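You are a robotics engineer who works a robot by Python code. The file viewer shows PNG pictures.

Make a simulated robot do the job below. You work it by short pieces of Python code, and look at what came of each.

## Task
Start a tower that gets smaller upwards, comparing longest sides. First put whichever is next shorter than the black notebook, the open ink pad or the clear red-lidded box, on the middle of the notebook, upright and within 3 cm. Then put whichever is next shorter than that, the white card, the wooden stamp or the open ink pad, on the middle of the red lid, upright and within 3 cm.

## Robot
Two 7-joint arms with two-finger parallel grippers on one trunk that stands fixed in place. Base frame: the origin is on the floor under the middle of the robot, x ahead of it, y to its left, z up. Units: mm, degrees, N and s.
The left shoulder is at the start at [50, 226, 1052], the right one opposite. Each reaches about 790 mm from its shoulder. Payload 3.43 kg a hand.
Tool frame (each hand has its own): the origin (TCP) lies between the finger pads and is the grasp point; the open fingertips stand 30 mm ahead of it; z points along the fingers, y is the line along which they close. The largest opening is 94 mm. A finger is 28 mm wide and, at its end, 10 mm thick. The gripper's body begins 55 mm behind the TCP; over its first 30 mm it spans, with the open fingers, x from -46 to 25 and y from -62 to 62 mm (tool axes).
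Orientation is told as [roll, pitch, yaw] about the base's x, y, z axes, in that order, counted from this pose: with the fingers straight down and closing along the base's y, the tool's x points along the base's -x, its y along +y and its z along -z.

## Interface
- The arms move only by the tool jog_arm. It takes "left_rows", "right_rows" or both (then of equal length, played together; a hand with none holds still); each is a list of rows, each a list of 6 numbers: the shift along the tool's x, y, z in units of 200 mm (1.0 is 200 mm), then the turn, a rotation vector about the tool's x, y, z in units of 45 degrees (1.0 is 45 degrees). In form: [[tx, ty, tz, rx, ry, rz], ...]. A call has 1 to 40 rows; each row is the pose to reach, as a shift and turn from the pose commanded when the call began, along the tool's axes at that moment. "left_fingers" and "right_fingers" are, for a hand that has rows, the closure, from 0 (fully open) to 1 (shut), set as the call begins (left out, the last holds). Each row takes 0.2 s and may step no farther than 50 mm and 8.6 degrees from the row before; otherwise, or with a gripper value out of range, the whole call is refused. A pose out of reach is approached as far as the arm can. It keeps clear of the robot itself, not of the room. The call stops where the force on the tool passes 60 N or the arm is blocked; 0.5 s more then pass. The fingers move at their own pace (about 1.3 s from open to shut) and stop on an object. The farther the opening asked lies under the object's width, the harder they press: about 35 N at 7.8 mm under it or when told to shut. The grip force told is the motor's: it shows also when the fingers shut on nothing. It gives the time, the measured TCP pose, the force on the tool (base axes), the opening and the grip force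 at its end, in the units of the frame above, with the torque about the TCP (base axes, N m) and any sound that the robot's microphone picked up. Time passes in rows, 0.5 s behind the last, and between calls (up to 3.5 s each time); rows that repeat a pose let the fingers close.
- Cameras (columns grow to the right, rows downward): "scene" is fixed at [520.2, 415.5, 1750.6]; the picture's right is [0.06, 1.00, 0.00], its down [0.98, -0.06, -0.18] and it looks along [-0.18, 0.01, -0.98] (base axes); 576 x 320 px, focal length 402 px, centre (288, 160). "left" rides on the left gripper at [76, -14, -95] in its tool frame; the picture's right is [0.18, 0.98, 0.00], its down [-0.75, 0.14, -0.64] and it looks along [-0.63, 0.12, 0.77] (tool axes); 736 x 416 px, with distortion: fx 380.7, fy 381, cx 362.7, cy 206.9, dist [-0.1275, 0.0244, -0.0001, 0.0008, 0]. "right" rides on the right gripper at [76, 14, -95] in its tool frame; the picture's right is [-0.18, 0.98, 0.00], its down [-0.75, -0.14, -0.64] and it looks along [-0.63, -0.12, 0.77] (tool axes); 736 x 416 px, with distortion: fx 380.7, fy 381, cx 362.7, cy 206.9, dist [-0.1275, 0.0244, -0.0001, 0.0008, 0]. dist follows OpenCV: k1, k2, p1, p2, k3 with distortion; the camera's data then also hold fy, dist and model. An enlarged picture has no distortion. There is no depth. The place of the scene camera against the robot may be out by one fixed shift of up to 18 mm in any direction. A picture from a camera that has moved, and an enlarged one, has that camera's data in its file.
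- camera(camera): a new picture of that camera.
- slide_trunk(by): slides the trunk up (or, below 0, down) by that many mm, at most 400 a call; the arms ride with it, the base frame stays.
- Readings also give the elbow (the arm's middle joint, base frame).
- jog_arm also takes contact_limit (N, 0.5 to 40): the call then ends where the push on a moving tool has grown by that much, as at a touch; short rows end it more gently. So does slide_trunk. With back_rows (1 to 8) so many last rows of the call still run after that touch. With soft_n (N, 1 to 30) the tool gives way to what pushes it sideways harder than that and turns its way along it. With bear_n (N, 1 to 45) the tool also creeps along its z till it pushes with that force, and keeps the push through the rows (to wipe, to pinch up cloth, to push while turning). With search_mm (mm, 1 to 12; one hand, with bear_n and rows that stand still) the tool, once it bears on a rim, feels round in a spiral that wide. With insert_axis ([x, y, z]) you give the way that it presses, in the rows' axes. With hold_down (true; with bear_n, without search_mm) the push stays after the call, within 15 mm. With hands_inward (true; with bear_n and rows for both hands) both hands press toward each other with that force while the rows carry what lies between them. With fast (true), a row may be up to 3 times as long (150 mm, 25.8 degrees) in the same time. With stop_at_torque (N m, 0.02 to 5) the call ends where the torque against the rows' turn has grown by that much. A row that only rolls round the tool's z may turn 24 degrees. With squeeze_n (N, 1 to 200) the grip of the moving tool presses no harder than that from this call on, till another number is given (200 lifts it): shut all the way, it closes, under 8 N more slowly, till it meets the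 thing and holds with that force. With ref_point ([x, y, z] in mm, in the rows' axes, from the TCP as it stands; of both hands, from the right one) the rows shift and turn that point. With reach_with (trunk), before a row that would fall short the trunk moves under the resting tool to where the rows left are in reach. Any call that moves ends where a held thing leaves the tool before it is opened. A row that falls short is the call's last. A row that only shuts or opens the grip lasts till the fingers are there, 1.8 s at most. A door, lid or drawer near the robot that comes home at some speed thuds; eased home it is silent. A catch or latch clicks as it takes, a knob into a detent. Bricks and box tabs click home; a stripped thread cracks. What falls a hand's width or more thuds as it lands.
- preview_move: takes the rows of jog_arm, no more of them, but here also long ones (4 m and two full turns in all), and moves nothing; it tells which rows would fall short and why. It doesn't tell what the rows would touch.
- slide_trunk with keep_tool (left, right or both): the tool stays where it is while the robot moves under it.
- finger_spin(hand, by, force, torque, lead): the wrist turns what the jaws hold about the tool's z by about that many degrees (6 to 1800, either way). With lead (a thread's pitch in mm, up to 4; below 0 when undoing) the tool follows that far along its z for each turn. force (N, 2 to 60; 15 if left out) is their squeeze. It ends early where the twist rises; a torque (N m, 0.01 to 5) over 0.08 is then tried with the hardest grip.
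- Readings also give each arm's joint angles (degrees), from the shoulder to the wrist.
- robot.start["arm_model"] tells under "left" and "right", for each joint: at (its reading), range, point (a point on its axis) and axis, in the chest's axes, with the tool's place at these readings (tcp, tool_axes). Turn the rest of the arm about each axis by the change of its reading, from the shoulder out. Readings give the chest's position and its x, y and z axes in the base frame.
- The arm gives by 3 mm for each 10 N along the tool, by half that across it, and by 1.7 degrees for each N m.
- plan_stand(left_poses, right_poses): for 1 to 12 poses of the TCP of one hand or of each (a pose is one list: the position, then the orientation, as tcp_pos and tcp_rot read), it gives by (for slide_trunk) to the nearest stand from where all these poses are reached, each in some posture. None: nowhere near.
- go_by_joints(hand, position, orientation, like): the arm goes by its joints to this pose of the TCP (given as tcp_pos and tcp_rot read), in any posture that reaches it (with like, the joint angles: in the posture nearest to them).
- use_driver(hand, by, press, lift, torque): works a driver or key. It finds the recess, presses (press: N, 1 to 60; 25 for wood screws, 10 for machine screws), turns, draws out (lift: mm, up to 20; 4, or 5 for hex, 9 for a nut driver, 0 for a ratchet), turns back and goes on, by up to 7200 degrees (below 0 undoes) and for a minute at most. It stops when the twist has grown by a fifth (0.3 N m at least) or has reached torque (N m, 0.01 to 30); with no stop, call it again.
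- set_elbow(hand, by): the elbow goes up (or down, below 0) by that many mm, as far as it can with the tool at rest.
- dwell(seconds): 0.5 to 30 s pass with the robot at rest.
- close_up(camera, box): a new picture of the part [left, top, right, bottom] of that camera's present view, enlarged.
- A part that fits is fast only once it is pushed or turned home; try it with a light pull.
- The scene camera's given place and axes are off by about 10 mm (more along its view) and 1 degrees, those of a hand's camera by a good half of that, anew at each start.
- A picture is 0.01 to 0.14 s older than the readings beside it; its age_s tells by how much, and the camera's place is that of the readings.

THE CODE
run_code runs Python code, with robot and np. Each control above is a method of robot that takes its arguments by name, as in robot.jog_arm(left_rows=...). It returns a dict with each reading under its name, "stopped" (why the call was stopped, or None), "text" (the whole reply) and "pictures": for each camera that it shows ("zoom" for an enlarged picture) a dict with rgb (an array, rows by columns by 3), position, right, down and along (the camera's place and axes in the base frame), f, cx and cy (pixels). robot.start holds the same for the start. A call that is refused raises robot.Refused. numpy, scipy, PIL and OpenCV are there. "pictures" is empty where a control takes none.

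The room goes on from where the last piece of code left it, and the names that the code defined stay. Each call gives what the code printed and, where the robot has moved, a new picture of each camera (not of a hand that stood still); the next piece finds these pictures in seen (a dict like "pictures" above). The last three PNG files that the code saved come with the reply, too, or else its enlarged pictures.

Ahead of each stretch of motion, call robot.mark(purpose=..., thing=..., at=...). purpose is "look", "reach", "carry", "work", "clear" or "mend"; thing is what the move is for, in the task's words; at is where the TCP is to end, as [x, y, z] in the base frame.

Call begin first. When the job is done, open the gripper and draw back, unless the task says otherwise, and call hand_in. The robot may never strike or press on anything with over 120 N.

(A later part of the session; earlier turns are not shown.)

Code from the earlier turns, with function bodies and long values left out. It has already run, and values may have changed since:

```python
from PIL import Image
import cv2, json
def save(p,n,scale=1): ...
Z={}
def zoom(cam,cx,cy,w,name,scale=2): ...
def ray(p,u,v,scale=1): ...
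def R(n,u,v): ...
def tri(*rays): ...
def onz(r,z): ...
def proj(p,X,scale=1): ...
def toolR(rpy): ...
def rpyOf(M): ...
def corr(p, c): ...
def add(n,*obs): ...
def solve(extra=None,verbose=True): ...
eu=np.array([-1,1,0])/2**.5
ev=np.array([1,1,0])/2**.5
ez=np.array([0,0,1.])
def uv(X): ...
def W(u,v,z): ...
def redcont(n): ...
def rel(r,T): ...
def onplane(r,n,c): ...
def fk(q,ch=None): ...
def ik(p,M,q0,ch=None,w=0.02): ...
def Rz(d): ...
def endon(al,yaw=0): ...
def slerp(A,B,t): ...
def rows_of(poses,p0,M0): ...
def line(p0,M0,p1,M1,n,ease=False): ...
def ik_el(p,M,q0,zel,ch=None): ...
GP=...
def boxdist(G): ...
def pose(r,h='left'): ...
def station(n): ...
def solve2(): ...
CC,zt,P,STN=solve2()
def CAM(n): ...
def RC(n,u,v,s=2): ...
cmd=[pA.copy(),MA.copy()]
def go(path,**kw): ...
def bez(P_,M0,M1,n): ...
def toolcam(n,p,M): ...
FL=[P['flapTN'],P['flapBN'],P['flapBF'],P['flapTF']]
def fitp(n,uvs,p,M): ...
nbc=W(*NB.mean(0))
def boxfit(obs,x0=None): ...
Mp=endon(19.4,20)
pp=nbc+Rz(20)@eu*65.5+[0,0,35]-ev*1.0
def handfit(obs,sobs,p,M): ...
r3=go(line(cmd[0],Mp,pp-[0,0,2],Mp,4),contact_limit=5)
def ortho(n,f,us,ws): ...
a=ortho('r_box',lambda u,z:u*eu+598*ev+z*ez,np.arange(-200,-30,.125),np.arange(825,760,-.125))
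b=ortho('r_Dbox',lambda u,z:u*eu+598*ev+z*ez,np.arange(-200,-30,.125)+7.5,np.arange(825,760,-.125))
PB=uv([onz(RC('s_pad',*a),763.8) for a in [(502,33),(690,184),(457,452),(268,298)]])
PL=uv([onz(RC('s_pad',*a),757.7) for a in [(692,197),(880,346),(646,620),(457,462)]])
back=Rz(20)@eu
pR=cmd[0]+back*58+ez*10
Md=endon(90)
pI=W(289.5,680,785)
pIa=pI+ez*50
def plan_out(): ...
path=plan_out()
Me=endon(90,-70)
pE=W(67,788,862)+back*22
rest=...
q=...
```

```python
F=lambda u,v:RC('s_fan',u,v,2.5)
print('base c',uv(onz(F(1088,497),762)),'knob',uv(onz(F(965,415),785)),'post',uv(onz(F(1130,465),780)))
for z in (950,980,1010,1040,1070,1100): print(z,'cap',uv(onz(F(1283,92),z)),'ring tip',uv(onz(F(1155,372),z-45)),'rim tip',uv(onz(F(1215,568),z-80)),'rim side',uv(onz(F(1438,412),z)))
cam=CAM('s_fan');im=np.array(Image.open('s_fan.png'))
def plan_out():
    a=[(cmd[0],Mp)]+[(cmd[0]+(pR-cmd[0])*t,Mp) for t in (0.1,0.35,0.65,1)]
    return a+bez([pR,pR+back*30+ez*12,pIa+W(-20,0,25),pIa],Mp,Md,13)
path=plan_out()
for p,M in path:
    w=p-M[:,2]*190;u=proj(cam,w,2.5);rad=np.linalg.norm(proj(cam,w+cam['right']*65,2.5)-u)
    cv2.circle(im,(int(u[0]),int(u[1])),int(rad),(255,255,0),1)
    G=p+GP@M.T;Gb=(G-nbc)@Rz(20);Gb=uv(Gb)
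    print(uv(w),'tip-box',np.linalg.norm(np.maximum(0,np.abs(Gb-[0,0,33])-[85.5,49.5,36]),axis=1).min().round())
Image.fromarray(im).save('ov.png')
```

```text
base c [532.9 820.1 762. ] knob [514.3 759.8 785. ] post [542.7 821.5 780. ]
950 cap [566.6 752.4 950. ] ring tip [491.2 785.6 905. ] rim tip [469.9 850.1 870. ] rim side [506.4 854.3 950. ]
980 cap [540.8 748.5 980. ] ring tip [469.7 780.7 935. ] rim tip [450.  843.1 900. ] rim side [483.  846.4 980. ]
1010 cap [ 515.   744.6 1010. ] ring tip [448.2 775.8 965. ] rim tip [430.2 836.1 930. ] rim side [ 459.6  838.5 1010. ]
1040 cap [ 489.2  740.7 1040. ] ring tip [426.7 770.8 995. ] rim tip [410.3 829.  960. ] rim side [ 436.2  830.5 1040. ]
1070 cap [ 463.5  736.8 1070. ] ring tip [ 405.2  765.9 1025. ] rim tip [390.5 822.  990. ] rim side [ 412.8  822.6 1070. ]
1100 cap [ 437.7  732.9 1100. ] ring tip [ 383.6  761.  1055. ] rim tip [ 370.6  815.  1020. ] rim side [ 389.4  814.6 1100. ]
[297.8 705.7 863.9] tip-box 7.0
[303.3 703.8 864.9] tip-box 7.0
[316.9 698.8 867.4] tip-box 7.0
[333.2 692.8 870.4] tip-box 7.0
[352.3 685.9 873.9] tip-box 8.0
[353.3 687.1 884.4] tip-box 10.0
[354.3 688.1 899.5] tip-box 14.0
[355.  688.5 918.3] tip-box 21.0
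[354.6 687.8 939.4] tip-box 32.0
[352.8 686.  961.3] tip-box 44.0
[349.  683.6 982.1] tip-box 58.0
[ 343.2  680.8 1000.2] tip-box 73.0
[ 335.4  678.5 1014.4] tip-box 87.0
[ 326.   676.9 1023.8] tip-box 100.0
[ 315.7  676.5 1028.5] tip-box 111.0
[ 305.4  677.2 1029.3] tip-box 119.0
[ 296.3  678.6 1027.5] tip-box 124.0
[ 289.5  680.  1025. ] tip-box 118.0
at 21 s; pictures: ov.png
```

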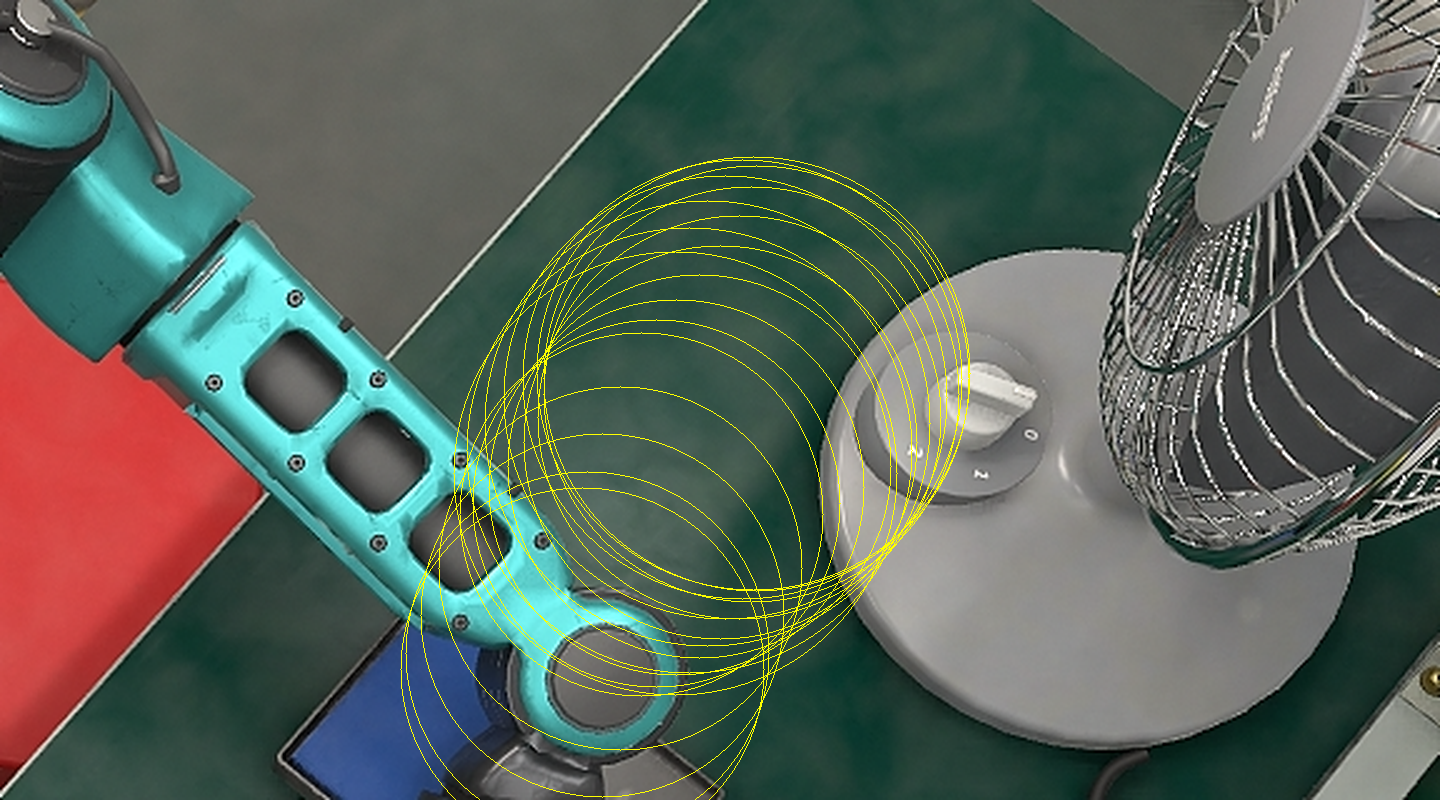

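```python
pR=cmd[0]+back*66+ez*10
robot.mark(purpose='clear',thing='clear red-lidded box',at=[float(a) for a in pR])
rR=go([(cmd[0].copy(),Mp)]*3+[(cmd[0]+(pR-cmd[0])*t,Mp) for t in (0.06,0.22,0.5,0.8,1)],left_fingers=0)
Z['l_R']=robot.camera(camera='left')['pictures']['left']
zoom('left',368,112,290,'l_Rbox');zoom('scene',386,218,200,'s_Rbox');
c=redcont('s_Rbox');Q=uv([onz(RC('s_Rbox',*a),826) for a in c]);print(cv2.minAreaRect(Q[:,:2].astype(np.float32)))
```

```text
stopped None | t 23.5 uv [192.1 743.5 810. ] err [ 0.7 -0.9 -0.8] rot err [-0.12, 0.06, -0.08]
{'left_tcp_pos': [389.9, 661.6, 810.0], 'left_tcp_rot': [0.4, 70.6, 155.3], 'left_contact_force': [-0.3, 0.0, 0.0], 'left_moment': [-0.01, 0.01, 0.02], 'left_finger_gap': 94.0, 'left_gripper_force': 0.0, 'left_joint angles': [-5.9, 66.1, 17.6, 42.9, 138.3, -72.7, 85.4], 'left_elbow': [55.9, 506.7, 934.2], "left joints allow a turn about the tool's z of": [260.0, -90.0], 'chest position': [0.3, 0.1, 1051.6]}
l_Rbox {'f': 917.4, 'cx': 354.5, 'cy': 447.1, 'rgb': (416, 736, 3)}
s_Rbox {'f': 1155.5, 'cx': 6.0, 'cy': -6.9, 'rgb': (320, 576, 3)}
((66.67426300048828, 787.255126953125), (101.02293395996094, 171.4987030029297), 70.5684585571289)
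at 23 s; pictures: scene, left, l_Rbox.png, s_Rbox.png
```

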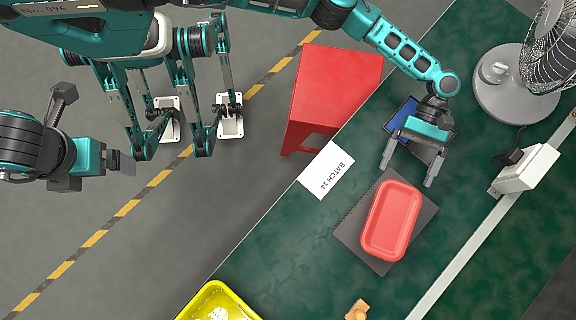

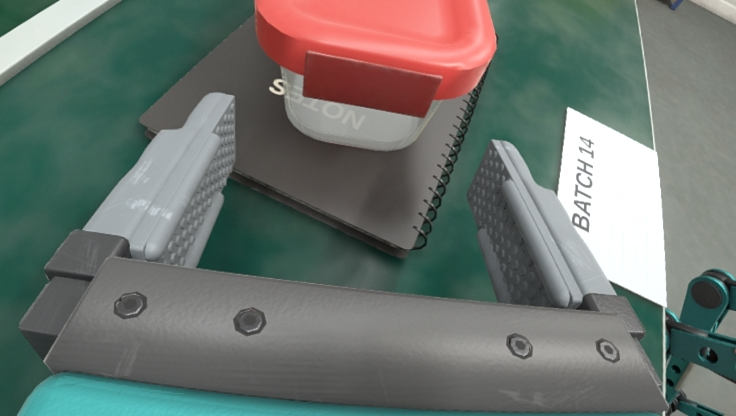

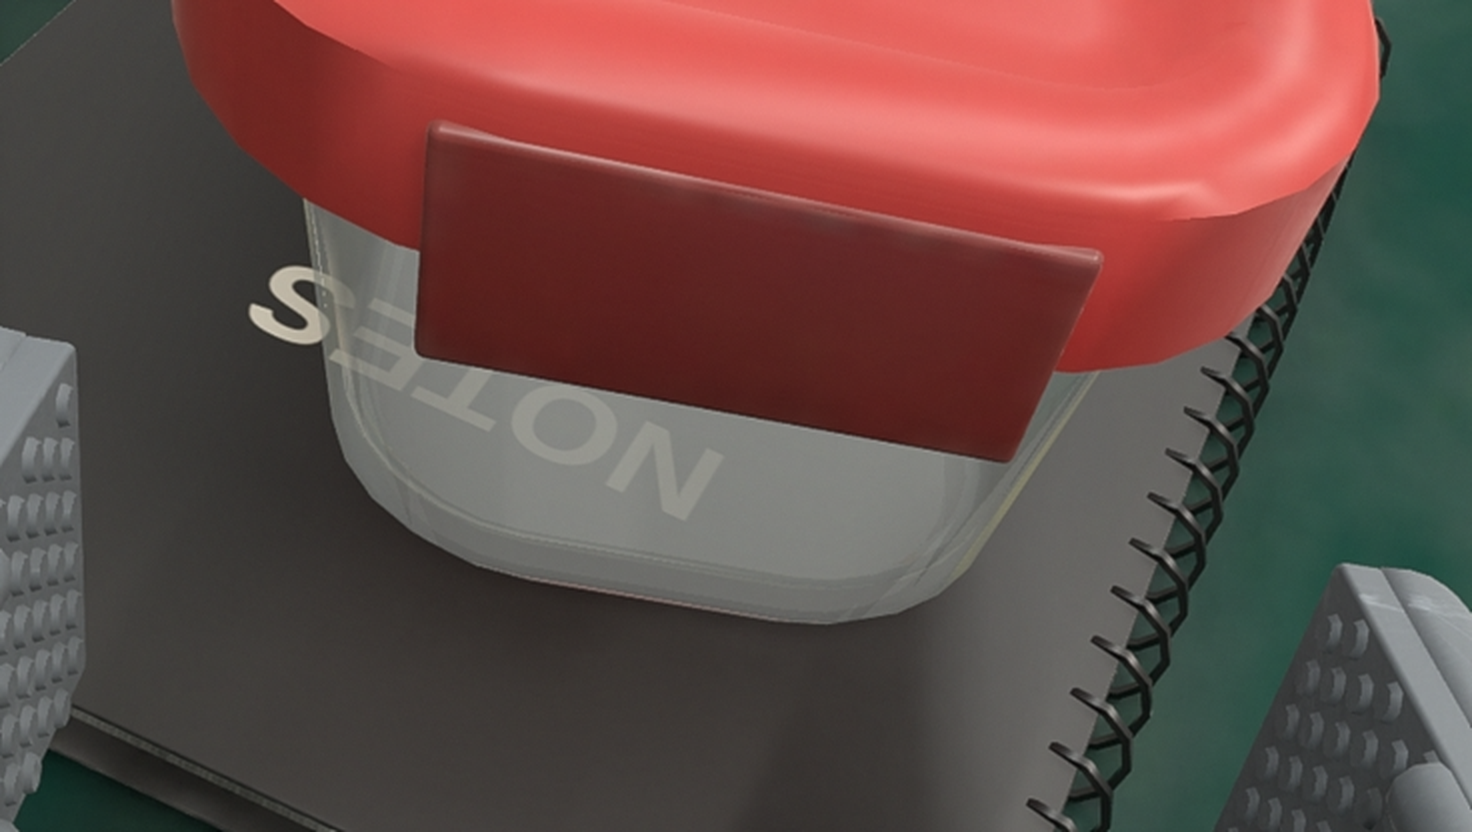

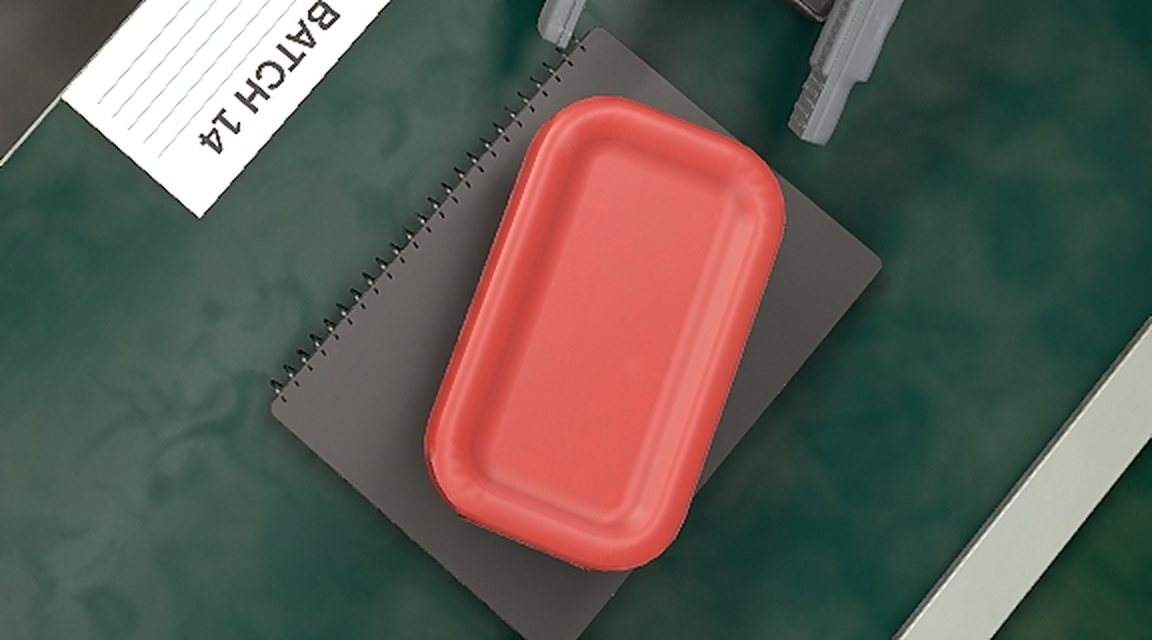

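```python
tc=toolcam('l_Rbox',*pose(rR))
MX=FL+[W(-60.9,601.9,800.8),W(-54.7,606.5,801),W(-50.1,612.8,800.8),W(-70.1,613.3,753.2),W(-65.3,616.9,753.3),W(-61.7,621.6,753.3),W(-59.7,627.4,752.6)]
obs=[(tc,X,u) for X,u in zip(MX,[(1097,257),(1008,461),(419,352),(434,128),(1272,295),(1227,336),(1157,362),(970,567),(939,595),(893,615),(834,624)])]+[(CAM('s_Rbox'),P['lidspot'],(634,364))]
x,f,TB=boxfit(obs,np.array([200,140,10,0,0,20.]));print(x,f)
print('lid centre',uv(TB(W(-131,646.9,817.5))))
if np.abs(f).max()<8:
    pI=W(288.6,680,784.5);pIa=pI+ez*45
    path=bez([pR,pR+back*28+ez*12,pIa+W(-20,0,28),pIa],Mp,Md,13)
    print(robot.preview_move(left_rows=rows_of(path+[(pI,Md)],*cmd))['text'])
    robot.mark(purpose='reach',thing='open ink pad',at=[float(a) for a in pI])
    rI=go(path,left_fingers=0.04)
```

```text
[200.6 141.3  12.6   0.1   0.8  19.5] [ 2.1 -5.4 -1.6  2.5 -1.1  4.5  0.7 -3.2 -1.4  3.  -0.8  1.1 -1.2  2.2
 -0.6 -0.7 -1.4 -0.8  1.4 -2.   4.5 -1.1  1.   0.1]
lid centre [ 68.7 788.5 830.1]
every row is in reach
stopped None | t 26.5 uv [288.6 679.8 829.1] err [ 0.  -0.2 -0.4] rot err [-0.0, -0.14, 0.0]
{'left_tcp_pos': [276.6, 684.8, 829.1], 'left_tcp_rot': [-0.1, 0.1, 135.0], 'left_contact_force': [0.1, -0.2, 1.0], 'left_moment': [-0.02, 0.01, -0.02], 'left_finger_gap': 90.1, 'left_gripper_force': 0.0, 'left_joint angles': [-45.9, 78.9, 51.1, 69.8, 81.2, -91.7, 106.4], 'left_elbow': [26.1, 528.1, 1010.8], "left joints allow a turn about the tool's z of": [270.0, -60.0], 'chest position': [0.3, 0.1, 1052.1]}
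at 26 s; pictures: scene, left
```

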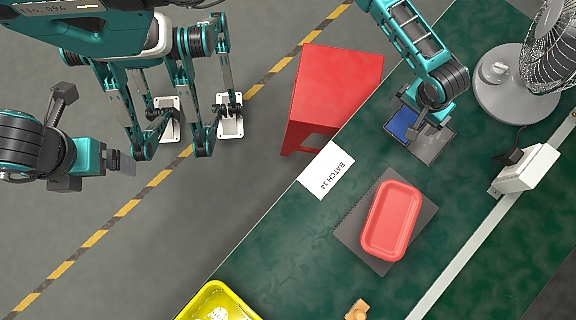

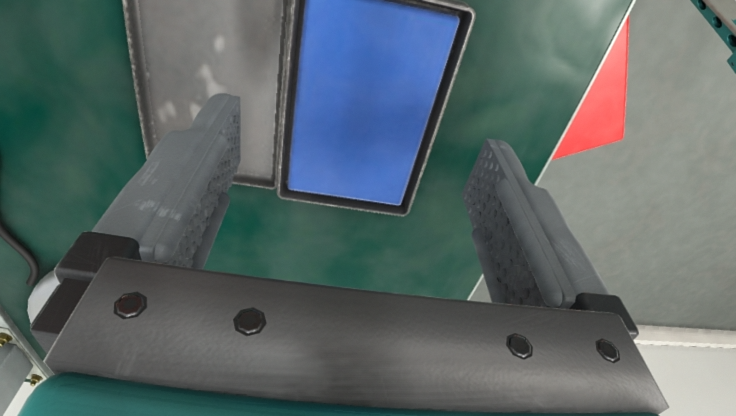

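```python
zoom('left',320,113,400,'l_Ipad');zoom('left',285,165,150,'l_Ihinge')
tc=toolcam('l_Ipad',*pose(rI));im=np.array(Image.open('l_Ipad.png'))
for X in list(PB)+list(PL):
    u=proj(tc,W(*X),2);cv2.circle(im,(int(round(u[0])),int(round(u[1]))),3,(255,255,0),-1)
for sy in (-1,1):
    q_=np.array([proj(tc,W(288.6+a,680+sy*b,753),2) for a,b in ((-14,45),(14,45),(14,55),(-14,55))]);cv2.polylines(im,[q_.astype(np.int32)],True,(255,0,255),1)
Image.fromarray(im).save('l_Ipad.png')
```

```text
Traceback (most recent call last):
  File "code46", line 2, in <module>
    zoom('left',320,113,400,'l_Ipad');zoom('left',285,165,150,'l_Ihinge')
    ~~~~^^^^^^^^^^^^^^^^^^^^^^^^^^^^^
  File "code2", line 6, in zoom
    r=robot.close_up(camera=cam,box=[cx-w/2,cy-h/2,cx+w/2,cy+h/2])
Refused: -0.043478260869562746 is not a number from 0 to 416
at 26 s; pictures: none, as the robot has not moved
```

```python
zoom('left',320,115,400,'l_Ipad');zoom('left',285,165,150,'l_Ihinge')
tc=toolcam('l_Ipad',*pose(rI));im=np.array(Image.open('l_Ipad.png'))
for X in list(PB)+list(PL):
    u=proj(tc,W(*X),2);cv2.circle(im,(int(round(u[0])),int(round(u[1]))),3,(255,255,0),-1)
for sy in (-1,1):
    q_=np.array([proj(tc,W(288.6+a,680+sy*b,753),2) for a,b in ((-14,45),(14,45),(14,55),(-14,55))]);cv2.polylines(im,[q_.astype(np.int32)],True,(255,0,255),1)
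Image.fromarray(im).save('l_Ipad.png')
```

```text
l_Ipad {'f': 639.6, 'cx': 452.2, 'cy': 378.4, 'rgb': (416, 736, 3)}
l_Ihinge {'f': 1814.5, 'cx': 748.7, 'cy': 413.3, 'rgb': (416, 736, 3)}
at 26 s; pictures: l_Ihinge.png, l_Ipad.png
```

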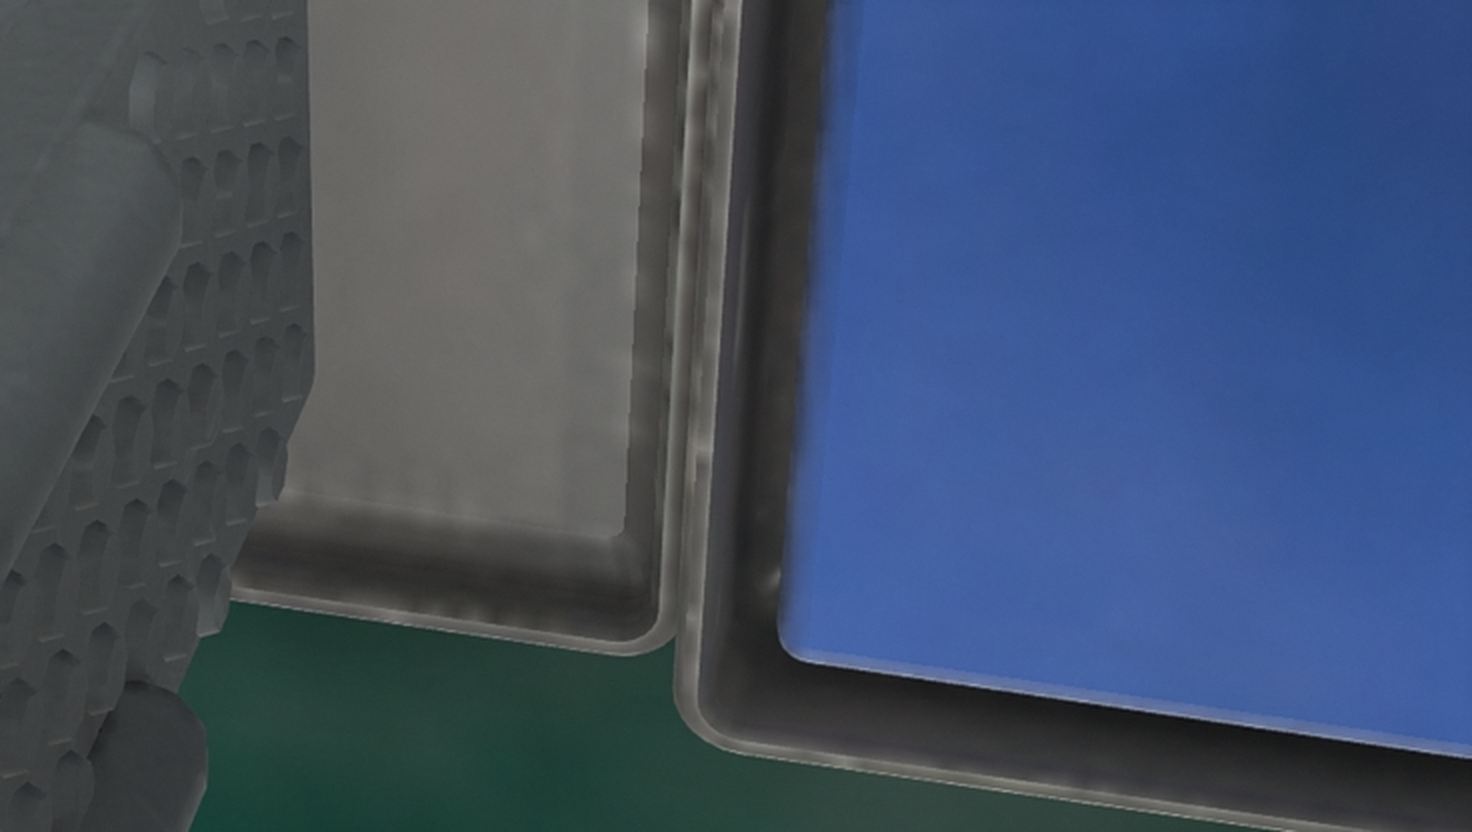

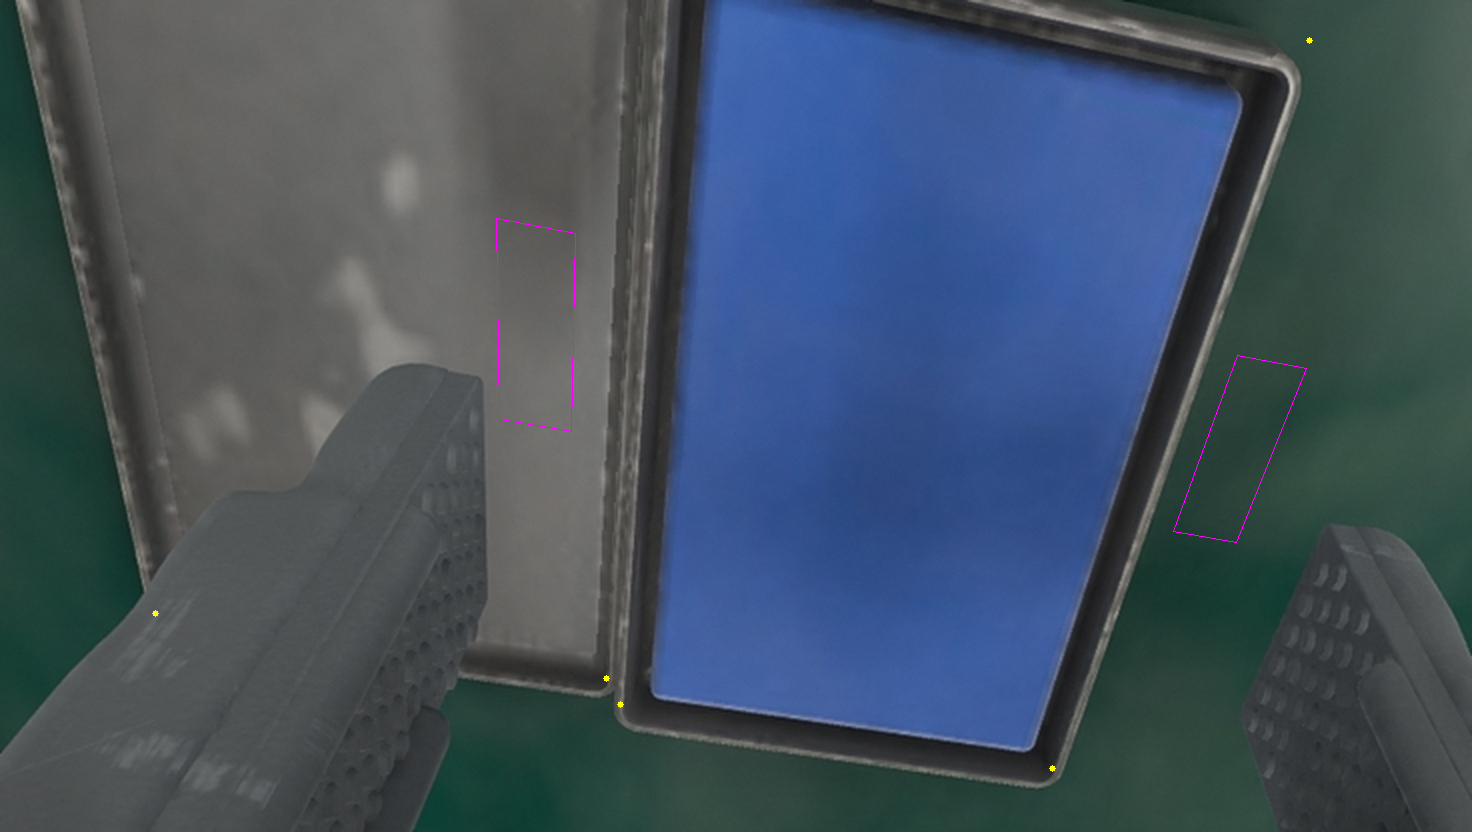

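```python
for a,b in (((613,728),(690,184)),((1058,790),(502,33)),((1308,58),(268,298)),((400,183),(612,444))):
    x,e=tri(ray(tc,*a,2),RC('s_pad',*b));print(uv(x),e)
pI=W(290,679.8,784.5)
robot.mark(purpose='reach',thing='open ink pad',at=[float(a) for a in pI])
p0=cmd[0].copy()
rJ=go([(p0+(pI-p0)*t,Md) for t in (0.25,0.5,0.7,0.8,0.88,0.94,1)],contact_limit=3)
```

```text
[336.2 713.7 777. ] [0.0, 0.0]
[338.8 645.  773.5] [0.5, 0.5]
[236.  643.  762.5] [0.9, 0.9]
[271.4 746.8 752.3] [1.2, 1.2]
stopped None | t 28.9 uv [289.7 679.5 783.7] err [-0.3 -0.3 -0.8] rot err [-0.07, -0.21, 0.1]
{'left_tcp_pos': [275.6, 685.3, 783.7], 'left_tcp_rot': [-0.1, 0.2, 135.1], 'left_contact_force': [0.0, 0.1, -0.1], 'left_moment': [0.01, 0.01, 0.02], 'left_finger_gap': 90.1, 'left_gripper_force': 0.0, 'left_joint angles': [-43.0, 78.8, 40.2, 67.9, 83.9, -83.8, 105.8], 'left_elbow': [28.7, 526.4, 1008.3], "left joints allow a turn about the tool's z of": [270.0, -60.0], 'chest position': [0.3, 0.1, 1051.8]}
at 29 s; pictures: scene, left
```

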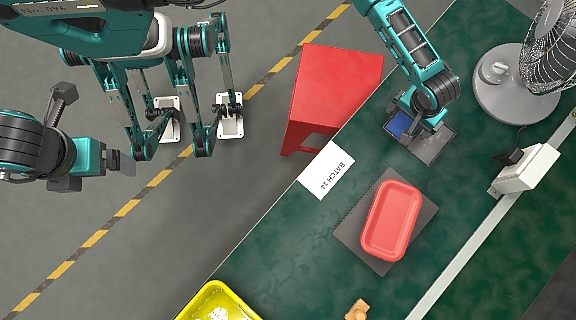

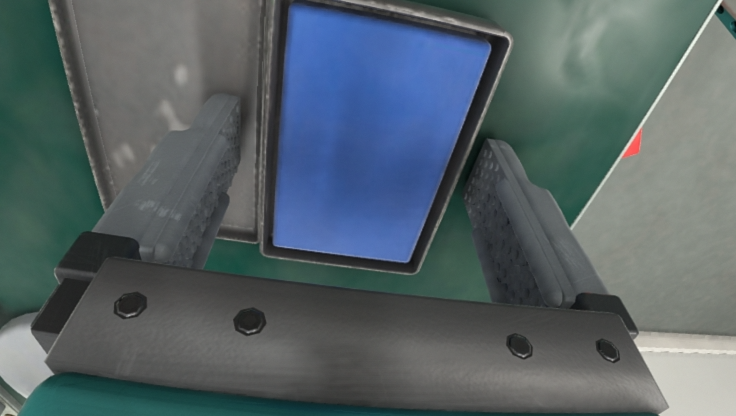

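```python
robot.mark(purpose='reach',thing='open ink pad',at=[float(a) for a in pI])
rK=go([(cmd[0].copy(),Md)]*3,left_fingers=1)
lidc=TB(W(-131,646.9,817.5))
for yaw in (-70.5,):
    Me=endon(90,yaw);pE=lidc+Rz(19.5)@eu*22+ez*33.5
    pU=pI+W(-3,0,35)
    path=line(pI,Md,pU,Md,3)
    pa=bez([pU,pU+W(-5,0,75),pE+W(90,-50,45),pE+ez*40,pE+ez*12],Md,Me,16)
    print(uv(pE),robot.preview_move(left_rows=rows_of(path+pa+[(pE-ez*4,Me),(pE+ez*45,Me),(pE+W(0,-80,90),Me)],*cmd))['text'])
```

```text
stopped None | t 30.0 uv [289.6 679.5 783.6] err [-0.4 -0.3 -0.9] rot err [0.0, -0.28, 0.1]
{'left_tcp_pos': [275.7, 685.3, 783.6], 'left_tcp_rot': [-0.2, 0.2, 135.1], 'left_contact_force': [-1.2, 0.2, -0.6], 'left_mean force': [-0.18, -0.03, 0.07], 'left_moment': [0.01, 0.04, 0.01], 'left_finger_gap': 74.9, 'left_gripper_force': 34.9, 'left_joint angles': [-43.0, 78.8, 40.2, 67.9, 83.8, -83.8, 105.9], 'left_elbow': [28.7, 526.4, 1008.3], "left joints allow a turn about the tool's z of": [270.0, -60.0], 'chest position': [0.3, 0.1, 1051.8]}
[ 89.5 781.1 863.6] every row is in reach
at 30 s; pictures: scene, left
```

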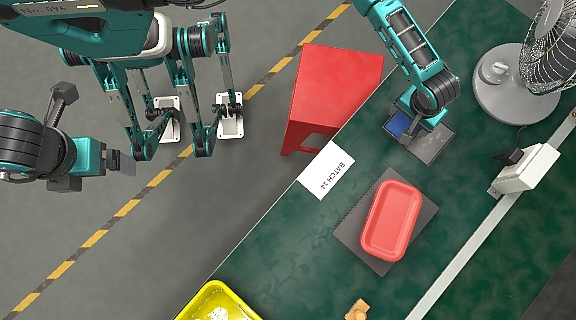

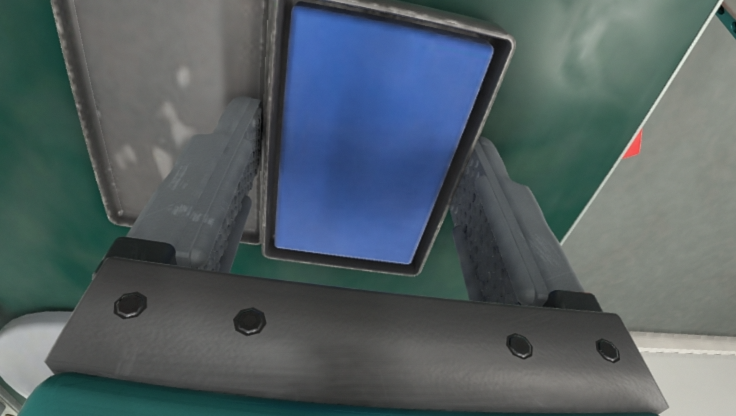

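```python
Z['l_K']=seen['left']
robot.mark(purpose='carry',thing='open ink pad',at=[float(a) for a in pE])
rU=go(line(cmd[0],Md,pU,Md,4,True),left_fingers=1)
PADT=np.array([Md.T@(W(a,b,750.5)-pI) for a in np.linspace(235,344,8) for b in np.linspace(642,786,10)])
for p,M in pa:
    G=p+PADT@M.T;Gb=uv((G-lidc)@Rz(19.5))
    print(uv(p),'pad-box',np.linalg.norm(np.maximum(0,np.abs(Gb+[0,0,35])-[85.5,49.5,35]),axis=1).min().round(),'maxu',uv(G)[:,0].max().round(),'maxv',uv(G)[:,1].max().round(),'wrist px',proj(CAM('s_fan'),p+ez*190,2.5))
```

```text
stopped None | t 31.1 uv [285.6 680.4 818.8] err [-1.4  0.6 -0.7] rot err [-0.07, -0.21, 0.2]
{'left_tcp_pos': [279.2, 683.1, 818.8], 'left_tcp_rot': [-0.1, 0.2, 135.2], 'left_contact_force': [-0.1, 0.4, -0.5], 'left_moment': [-0.01, 0.0, 0.02], 'left_finger_gap': 74.9, 'left_gripper_force': 35.0, 'left_joint angles': [-41.9, 78.3, 46.7, 69.7, 80.6, -90.8, 106.5], 'left_elbow': [30.6, 525.1, 1008.2], "left joints allow a turn about the tool's z of": [280.0, -60.0], 'chest position': [0.3, 0.1, 1051.8]}
[285.8 680.1 828.7] pad-box 65.0 maxu 341.0 maxv 788.0 wrist px [660.4 491.1]
[282.3 681.5 840.2] pad-box 57.0 maxu 340.0 maxv 792.0 wrist px [671.2 488.2]
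[275.4 684.6 852.8] pad-box 45.0 maxu 335.0 maxv 798.0 wrist px [681.1 496.4]
[264.3 689.8 865.1] pad-box 28.0 maxu 326.0 maxv 806.0 wrist px [688.2 520.9]
[248.8 697.4 876.1] pad-box 13.0 maxu 312.0 maxv 815.0 wrist px [690.8 565. ]
[229.5 707.2 885.2] pad-box 21.0 maxu 294.0 maxv 826.0 wrist px [688.2 628.9]
[207.2 718.5 892. ] pad-box 28.0 maxu 273.0 maxv 838.0 wrist px [680.5 709.5]
[183.7 730.7 896.2] pad-box 32.0 maxu 250.0 maxv 849.0 wrist px [668.5 801.1]
[160.5 742.9 898.1] pad-box 34.0 maxu 226.0 maxv 859.0 wrist px [653.6 896.1]
[139.2 754.2 897.8] pad-box 34.0 maxu 204.0 maxv 866.0 wrist px [637.3 986.2]
[121.3 763.8 895.7] pad-box 32.0 maxu 184.0 maxv 872.0 wrist px [ 621.2 1064.4]
[107.4 771.3 892.2] pad-box 28.0 maxu 169.0 maxv 875.0 wrist px [ 606.5 1125.8]
[ 97.9 776.5 887.9] pad-box 24.0 maxu 157.0 maxv 875.0 wrist px [ 594.1 1168.6]
[ 92.4 779.5 883.3] pad-box 19.0 maxu 149.0 maxv 873.0 wrist px [ 584.3 1194. ]
[ 90.  780.8 879.1] pad-box 15.0 maxu 145.0 maxv 870.0 wrist px [ 577.1 1205.8]
[ 89.5 781.1 875.6] pad-box 12.0 maxu 143.0 maxv 867.0 wrist px [ 572.5 1209.1]
at 31 s; pictures: scene, left
```

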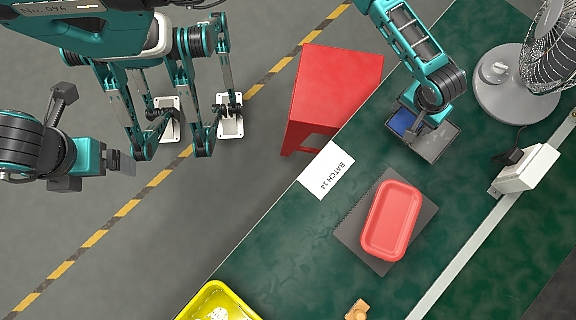

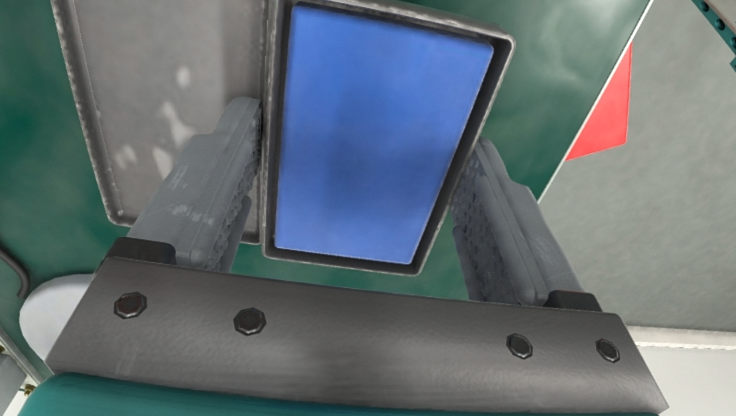

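```python
pa=bez([pU,pU+W(5,0,100),pE+W(110,-60,50),pE+ez*35,pE+ez*12],Md,Me,16)
print([int(np.linalg.norm(np.maximum(0,np.abs(uv((p+PADT@M.T-lidc)@Rz(19.5))+[0,0,35])-[85.5,49.5,35]),axis=1).min()) for p,M in pa])
pv=robot.preview_move(left_rows=rows_of(pa+[(pE-ez*4,Me)],*cmd))['text'];print(pv)
if pv.startswith('every'):
    robot.mark(purpose='carry',thing='open ink pad',at=[float(a) for a in pE])
    rV=go(pa)
    zoom('scene',396,215,200,'s_V');
```

```text
[66, 59, 49, 36, 27, 31, 36, 38, 38, 35, 31, 27, 22, 18, 14, 11]
every row is in reach
stopped None | t 34.8 uv [ 89.4 779.6 875.7] err [-0.  -1.6  0.1] rot err [0.14, -0.18, 0.1]
{'left_tcp_pos': [488.0, 614.5, 875.7], 'left_tcp_rot': [-0.1, -0.2, 64.6], 'left_contact_force': [0.8, -0.3, -1.1], 'left_moment': [0.0, 0.02, 0.02], 'left_finger_gap': 74.9, 'left_gripper_force': 34.5, 'left_joint angles': [-66.7, 136.3, 0.2, 32.4, 163.3, -75.4, 27.5], 'left_elbow': [259.5, 436.0, 1119.0], "left joints allow a turn about the tool's z of": [0.0, 0.0], 'chest position': [0.3, 0.1, 1051.5]}
s_V {'f': 1155.5, 'cx': -22.8, 'cy': 1.7, 'rgb': (320, 576, 3)}
at 35 s; pictures: scene, left, s_V.png
```

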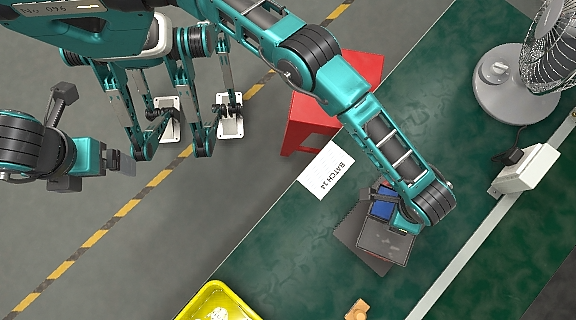

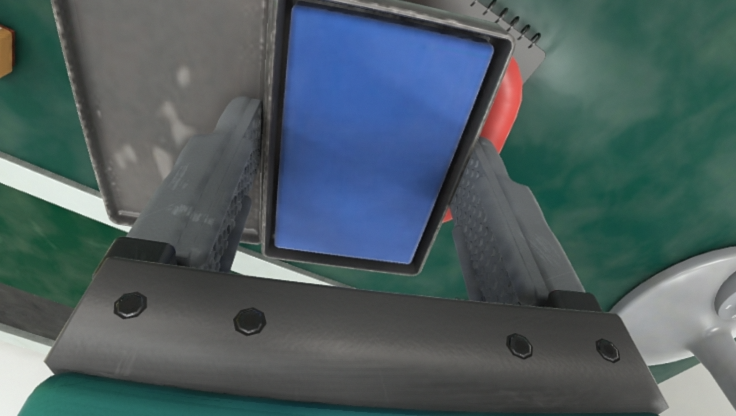

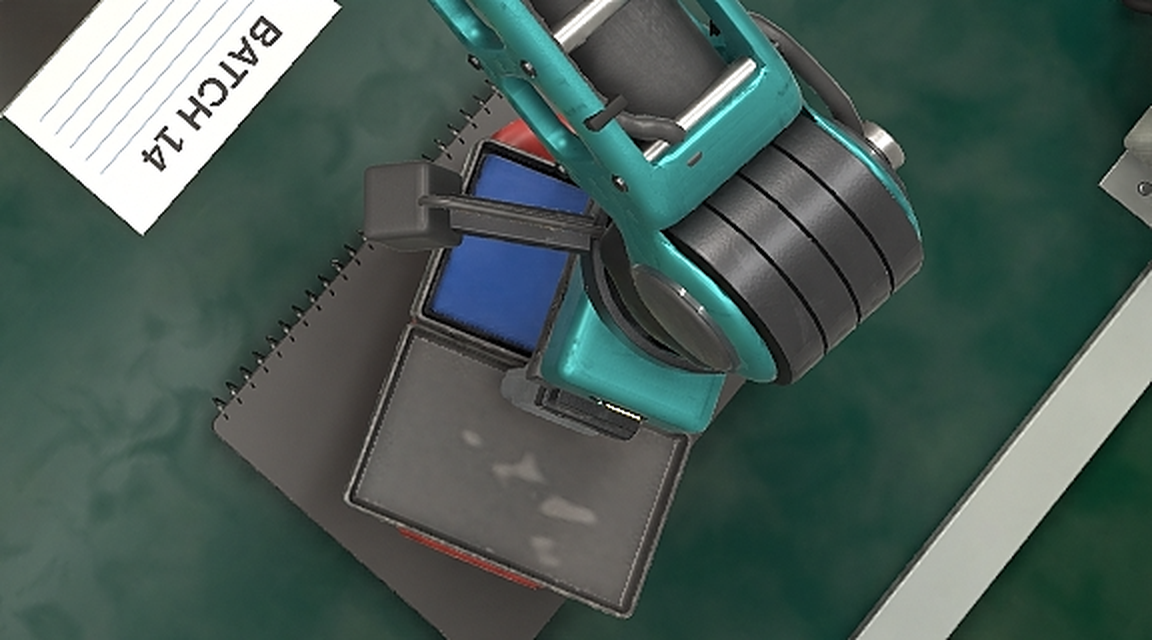

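```python
def inlid(X): return uv((X-lidc)@Rz(19.5))
print([inlid(onz(RC('s_V',*a),z)) for a,z in (((480,139),855.5),((343,499),849.5),((630,619),849.5))])
path=line(cmd[0],Me,pE-ez*7,Me,6)
pv=robot.preview_move(left_rows=rows_of(path+[(pE+ez*30,Me),(pE+W(0,-30,70),Me),(pE+W(0,-180,110),Me)],*cmd))['text'];print(pv)
if pv.startswith('every'):
    robot.mark(purpose='carry',thing='open ink pad',at=[float(a) for a in pE])
    rW=go(path,contact_limit=2.5)
    zoom('scene',396,215,200,'s_W');
```

```text
[array([ 57.2, -55.8,  25.4]), array([-83.1, -56.7,  19.4]), array([-84.3,  52.4,  19.4])]
left hand would fall short: row 2, 3, 4, 5, 6 (row 2: joint 1, 5 at its end (1 is at the shoulder); short by 4.0 mm and 0.0 degrees; another posture of the arm reaches the last pose; with reach_with the robot looks for a place from which the rows are in reach)
at 35 s; pictures: scene
```

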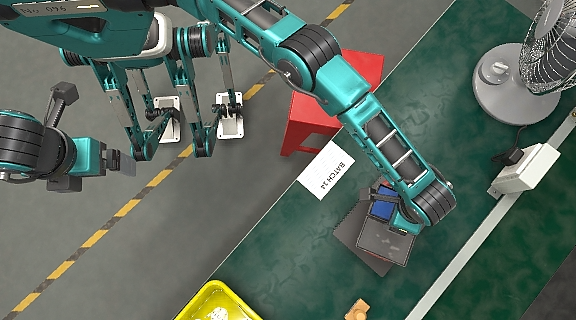

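```python
robot.mark(purpose='carry',thing='open ink pad',at=[float(a) for a in pE])
rW=robot.slide_trunk(by=-18,contact_limit=2.5)
print(rW['text']);print(uv(rW['left_tcp_pos']))
zoom('scene',396,215,200,'s_W');
```

```text
time: 36.2
left_tcp_pos: [488.5, 614.8, 865.8]
left_tcp_rot: [-0.2, -0.1, 64.6]
left_contact_force: [-0.1, 0.4, 0.8]
left_moment: [-0.02, -0.02, -0.01]
left_finger_gap: 74.9
left_gripper_force: 35.1
left_joint angles: [-67.1, 136.5, -0.6, 32.1, 164.5, -75.3, 27.2]
left_elbow: [260.7, 435.5, 1112.3]
right_tcp_pos: [401.0, 81.0, 1069.0]
right_tcp_rot: [0.0, -0.1, 0.0]
right_contact_force: [-1.1, 0.2, 0.5]
right_moment: [-0.01, -0.01, -0.02]
right_finger_gap: 93.9
right_gripper_force: 0.0
right_joint angles: [105.3, -5.8, -66.7, 69.7, 97.8, -115.2, 80.4]
right_elbow: [339.7, -175.8, 1131.4]
trunk travel left (down, up): [-71.0, 196.0]
chest position: [-0.2, 1.0, 1044.4]
chest axes: [[1.0, 0.0, 0.0003], [0.0, 1.0, 0.0001], [-0.0003, -0.0001, 1.0]]
heard: snap
stopped: the force on the tool changed by as much as was asked; the commanded pose is now the measured one
[ 89.3 780.2 865.8]
s_W {'f': 1155.5, 'cx': -22.8, 'cy': 1.7, 'rgb': (320, 576, 3)}
at 36 s; pictures: scene, right, left, s_W.png
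```

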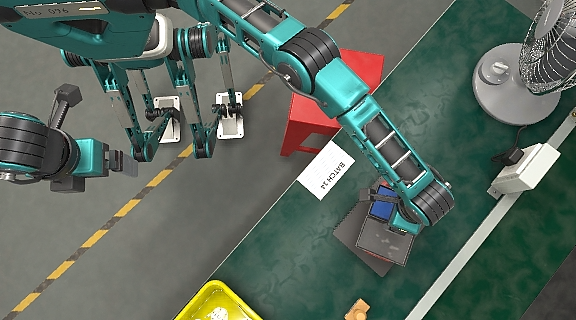

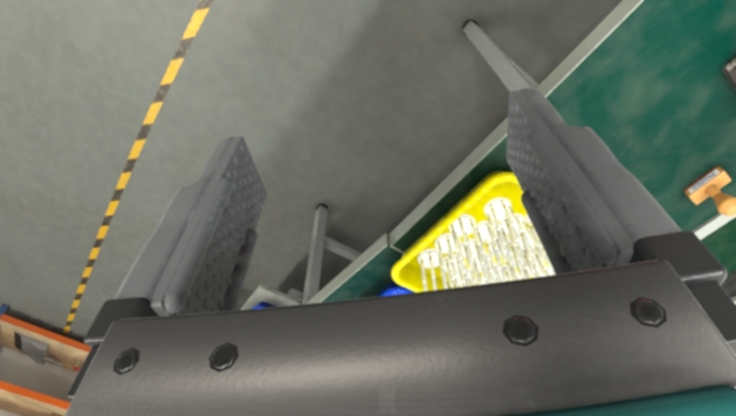

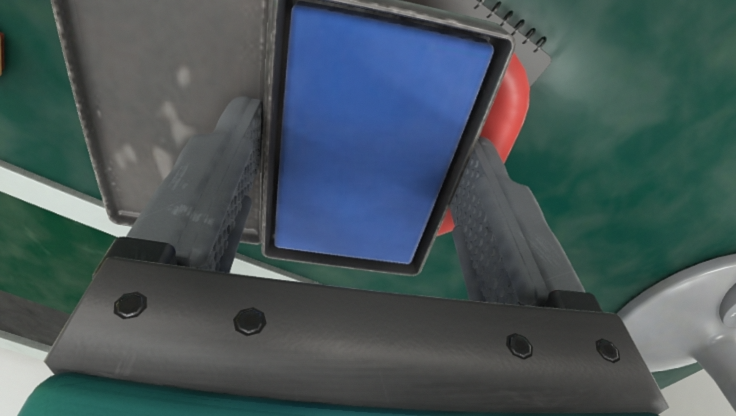

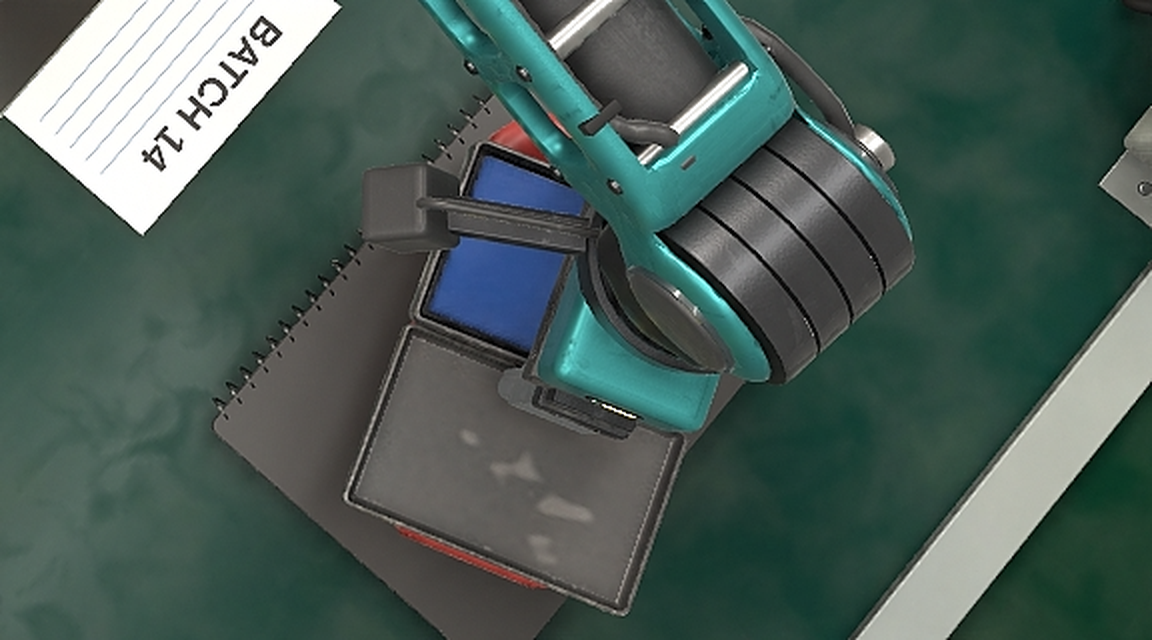

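```python
for n in 'rA rB rG rC rL rD rL2 r1 r2 r3 rR rI rJ rK rU rV rW'.split():
    print(n,globals()[n].get('heard'))
Z['l_W']=seen['left']
zoom('left',480,125,240,'l_Wlid');zoom('left',290,135,470,'l_Wpad');
```

```text
rA None
rB None
rG None
rC None
rL None
rD None
rL2 None
r1 None
r2 None
r3 None
rR None
rI None
rJ None
rK None
rU None
rV None
rW snap
l_Wlid {'f': 1080.6, 'cx': 10.4, 'cy': 455.9, 'rgb': (416, 736, 3)}
l_Wpad {'f': 528.9, 'cx': 491.4, 'cy': 322.9, 'rgb': (416, 736, 3)}
at 36 s; pictures: l_Wlid.png, l_Wpad.png
```

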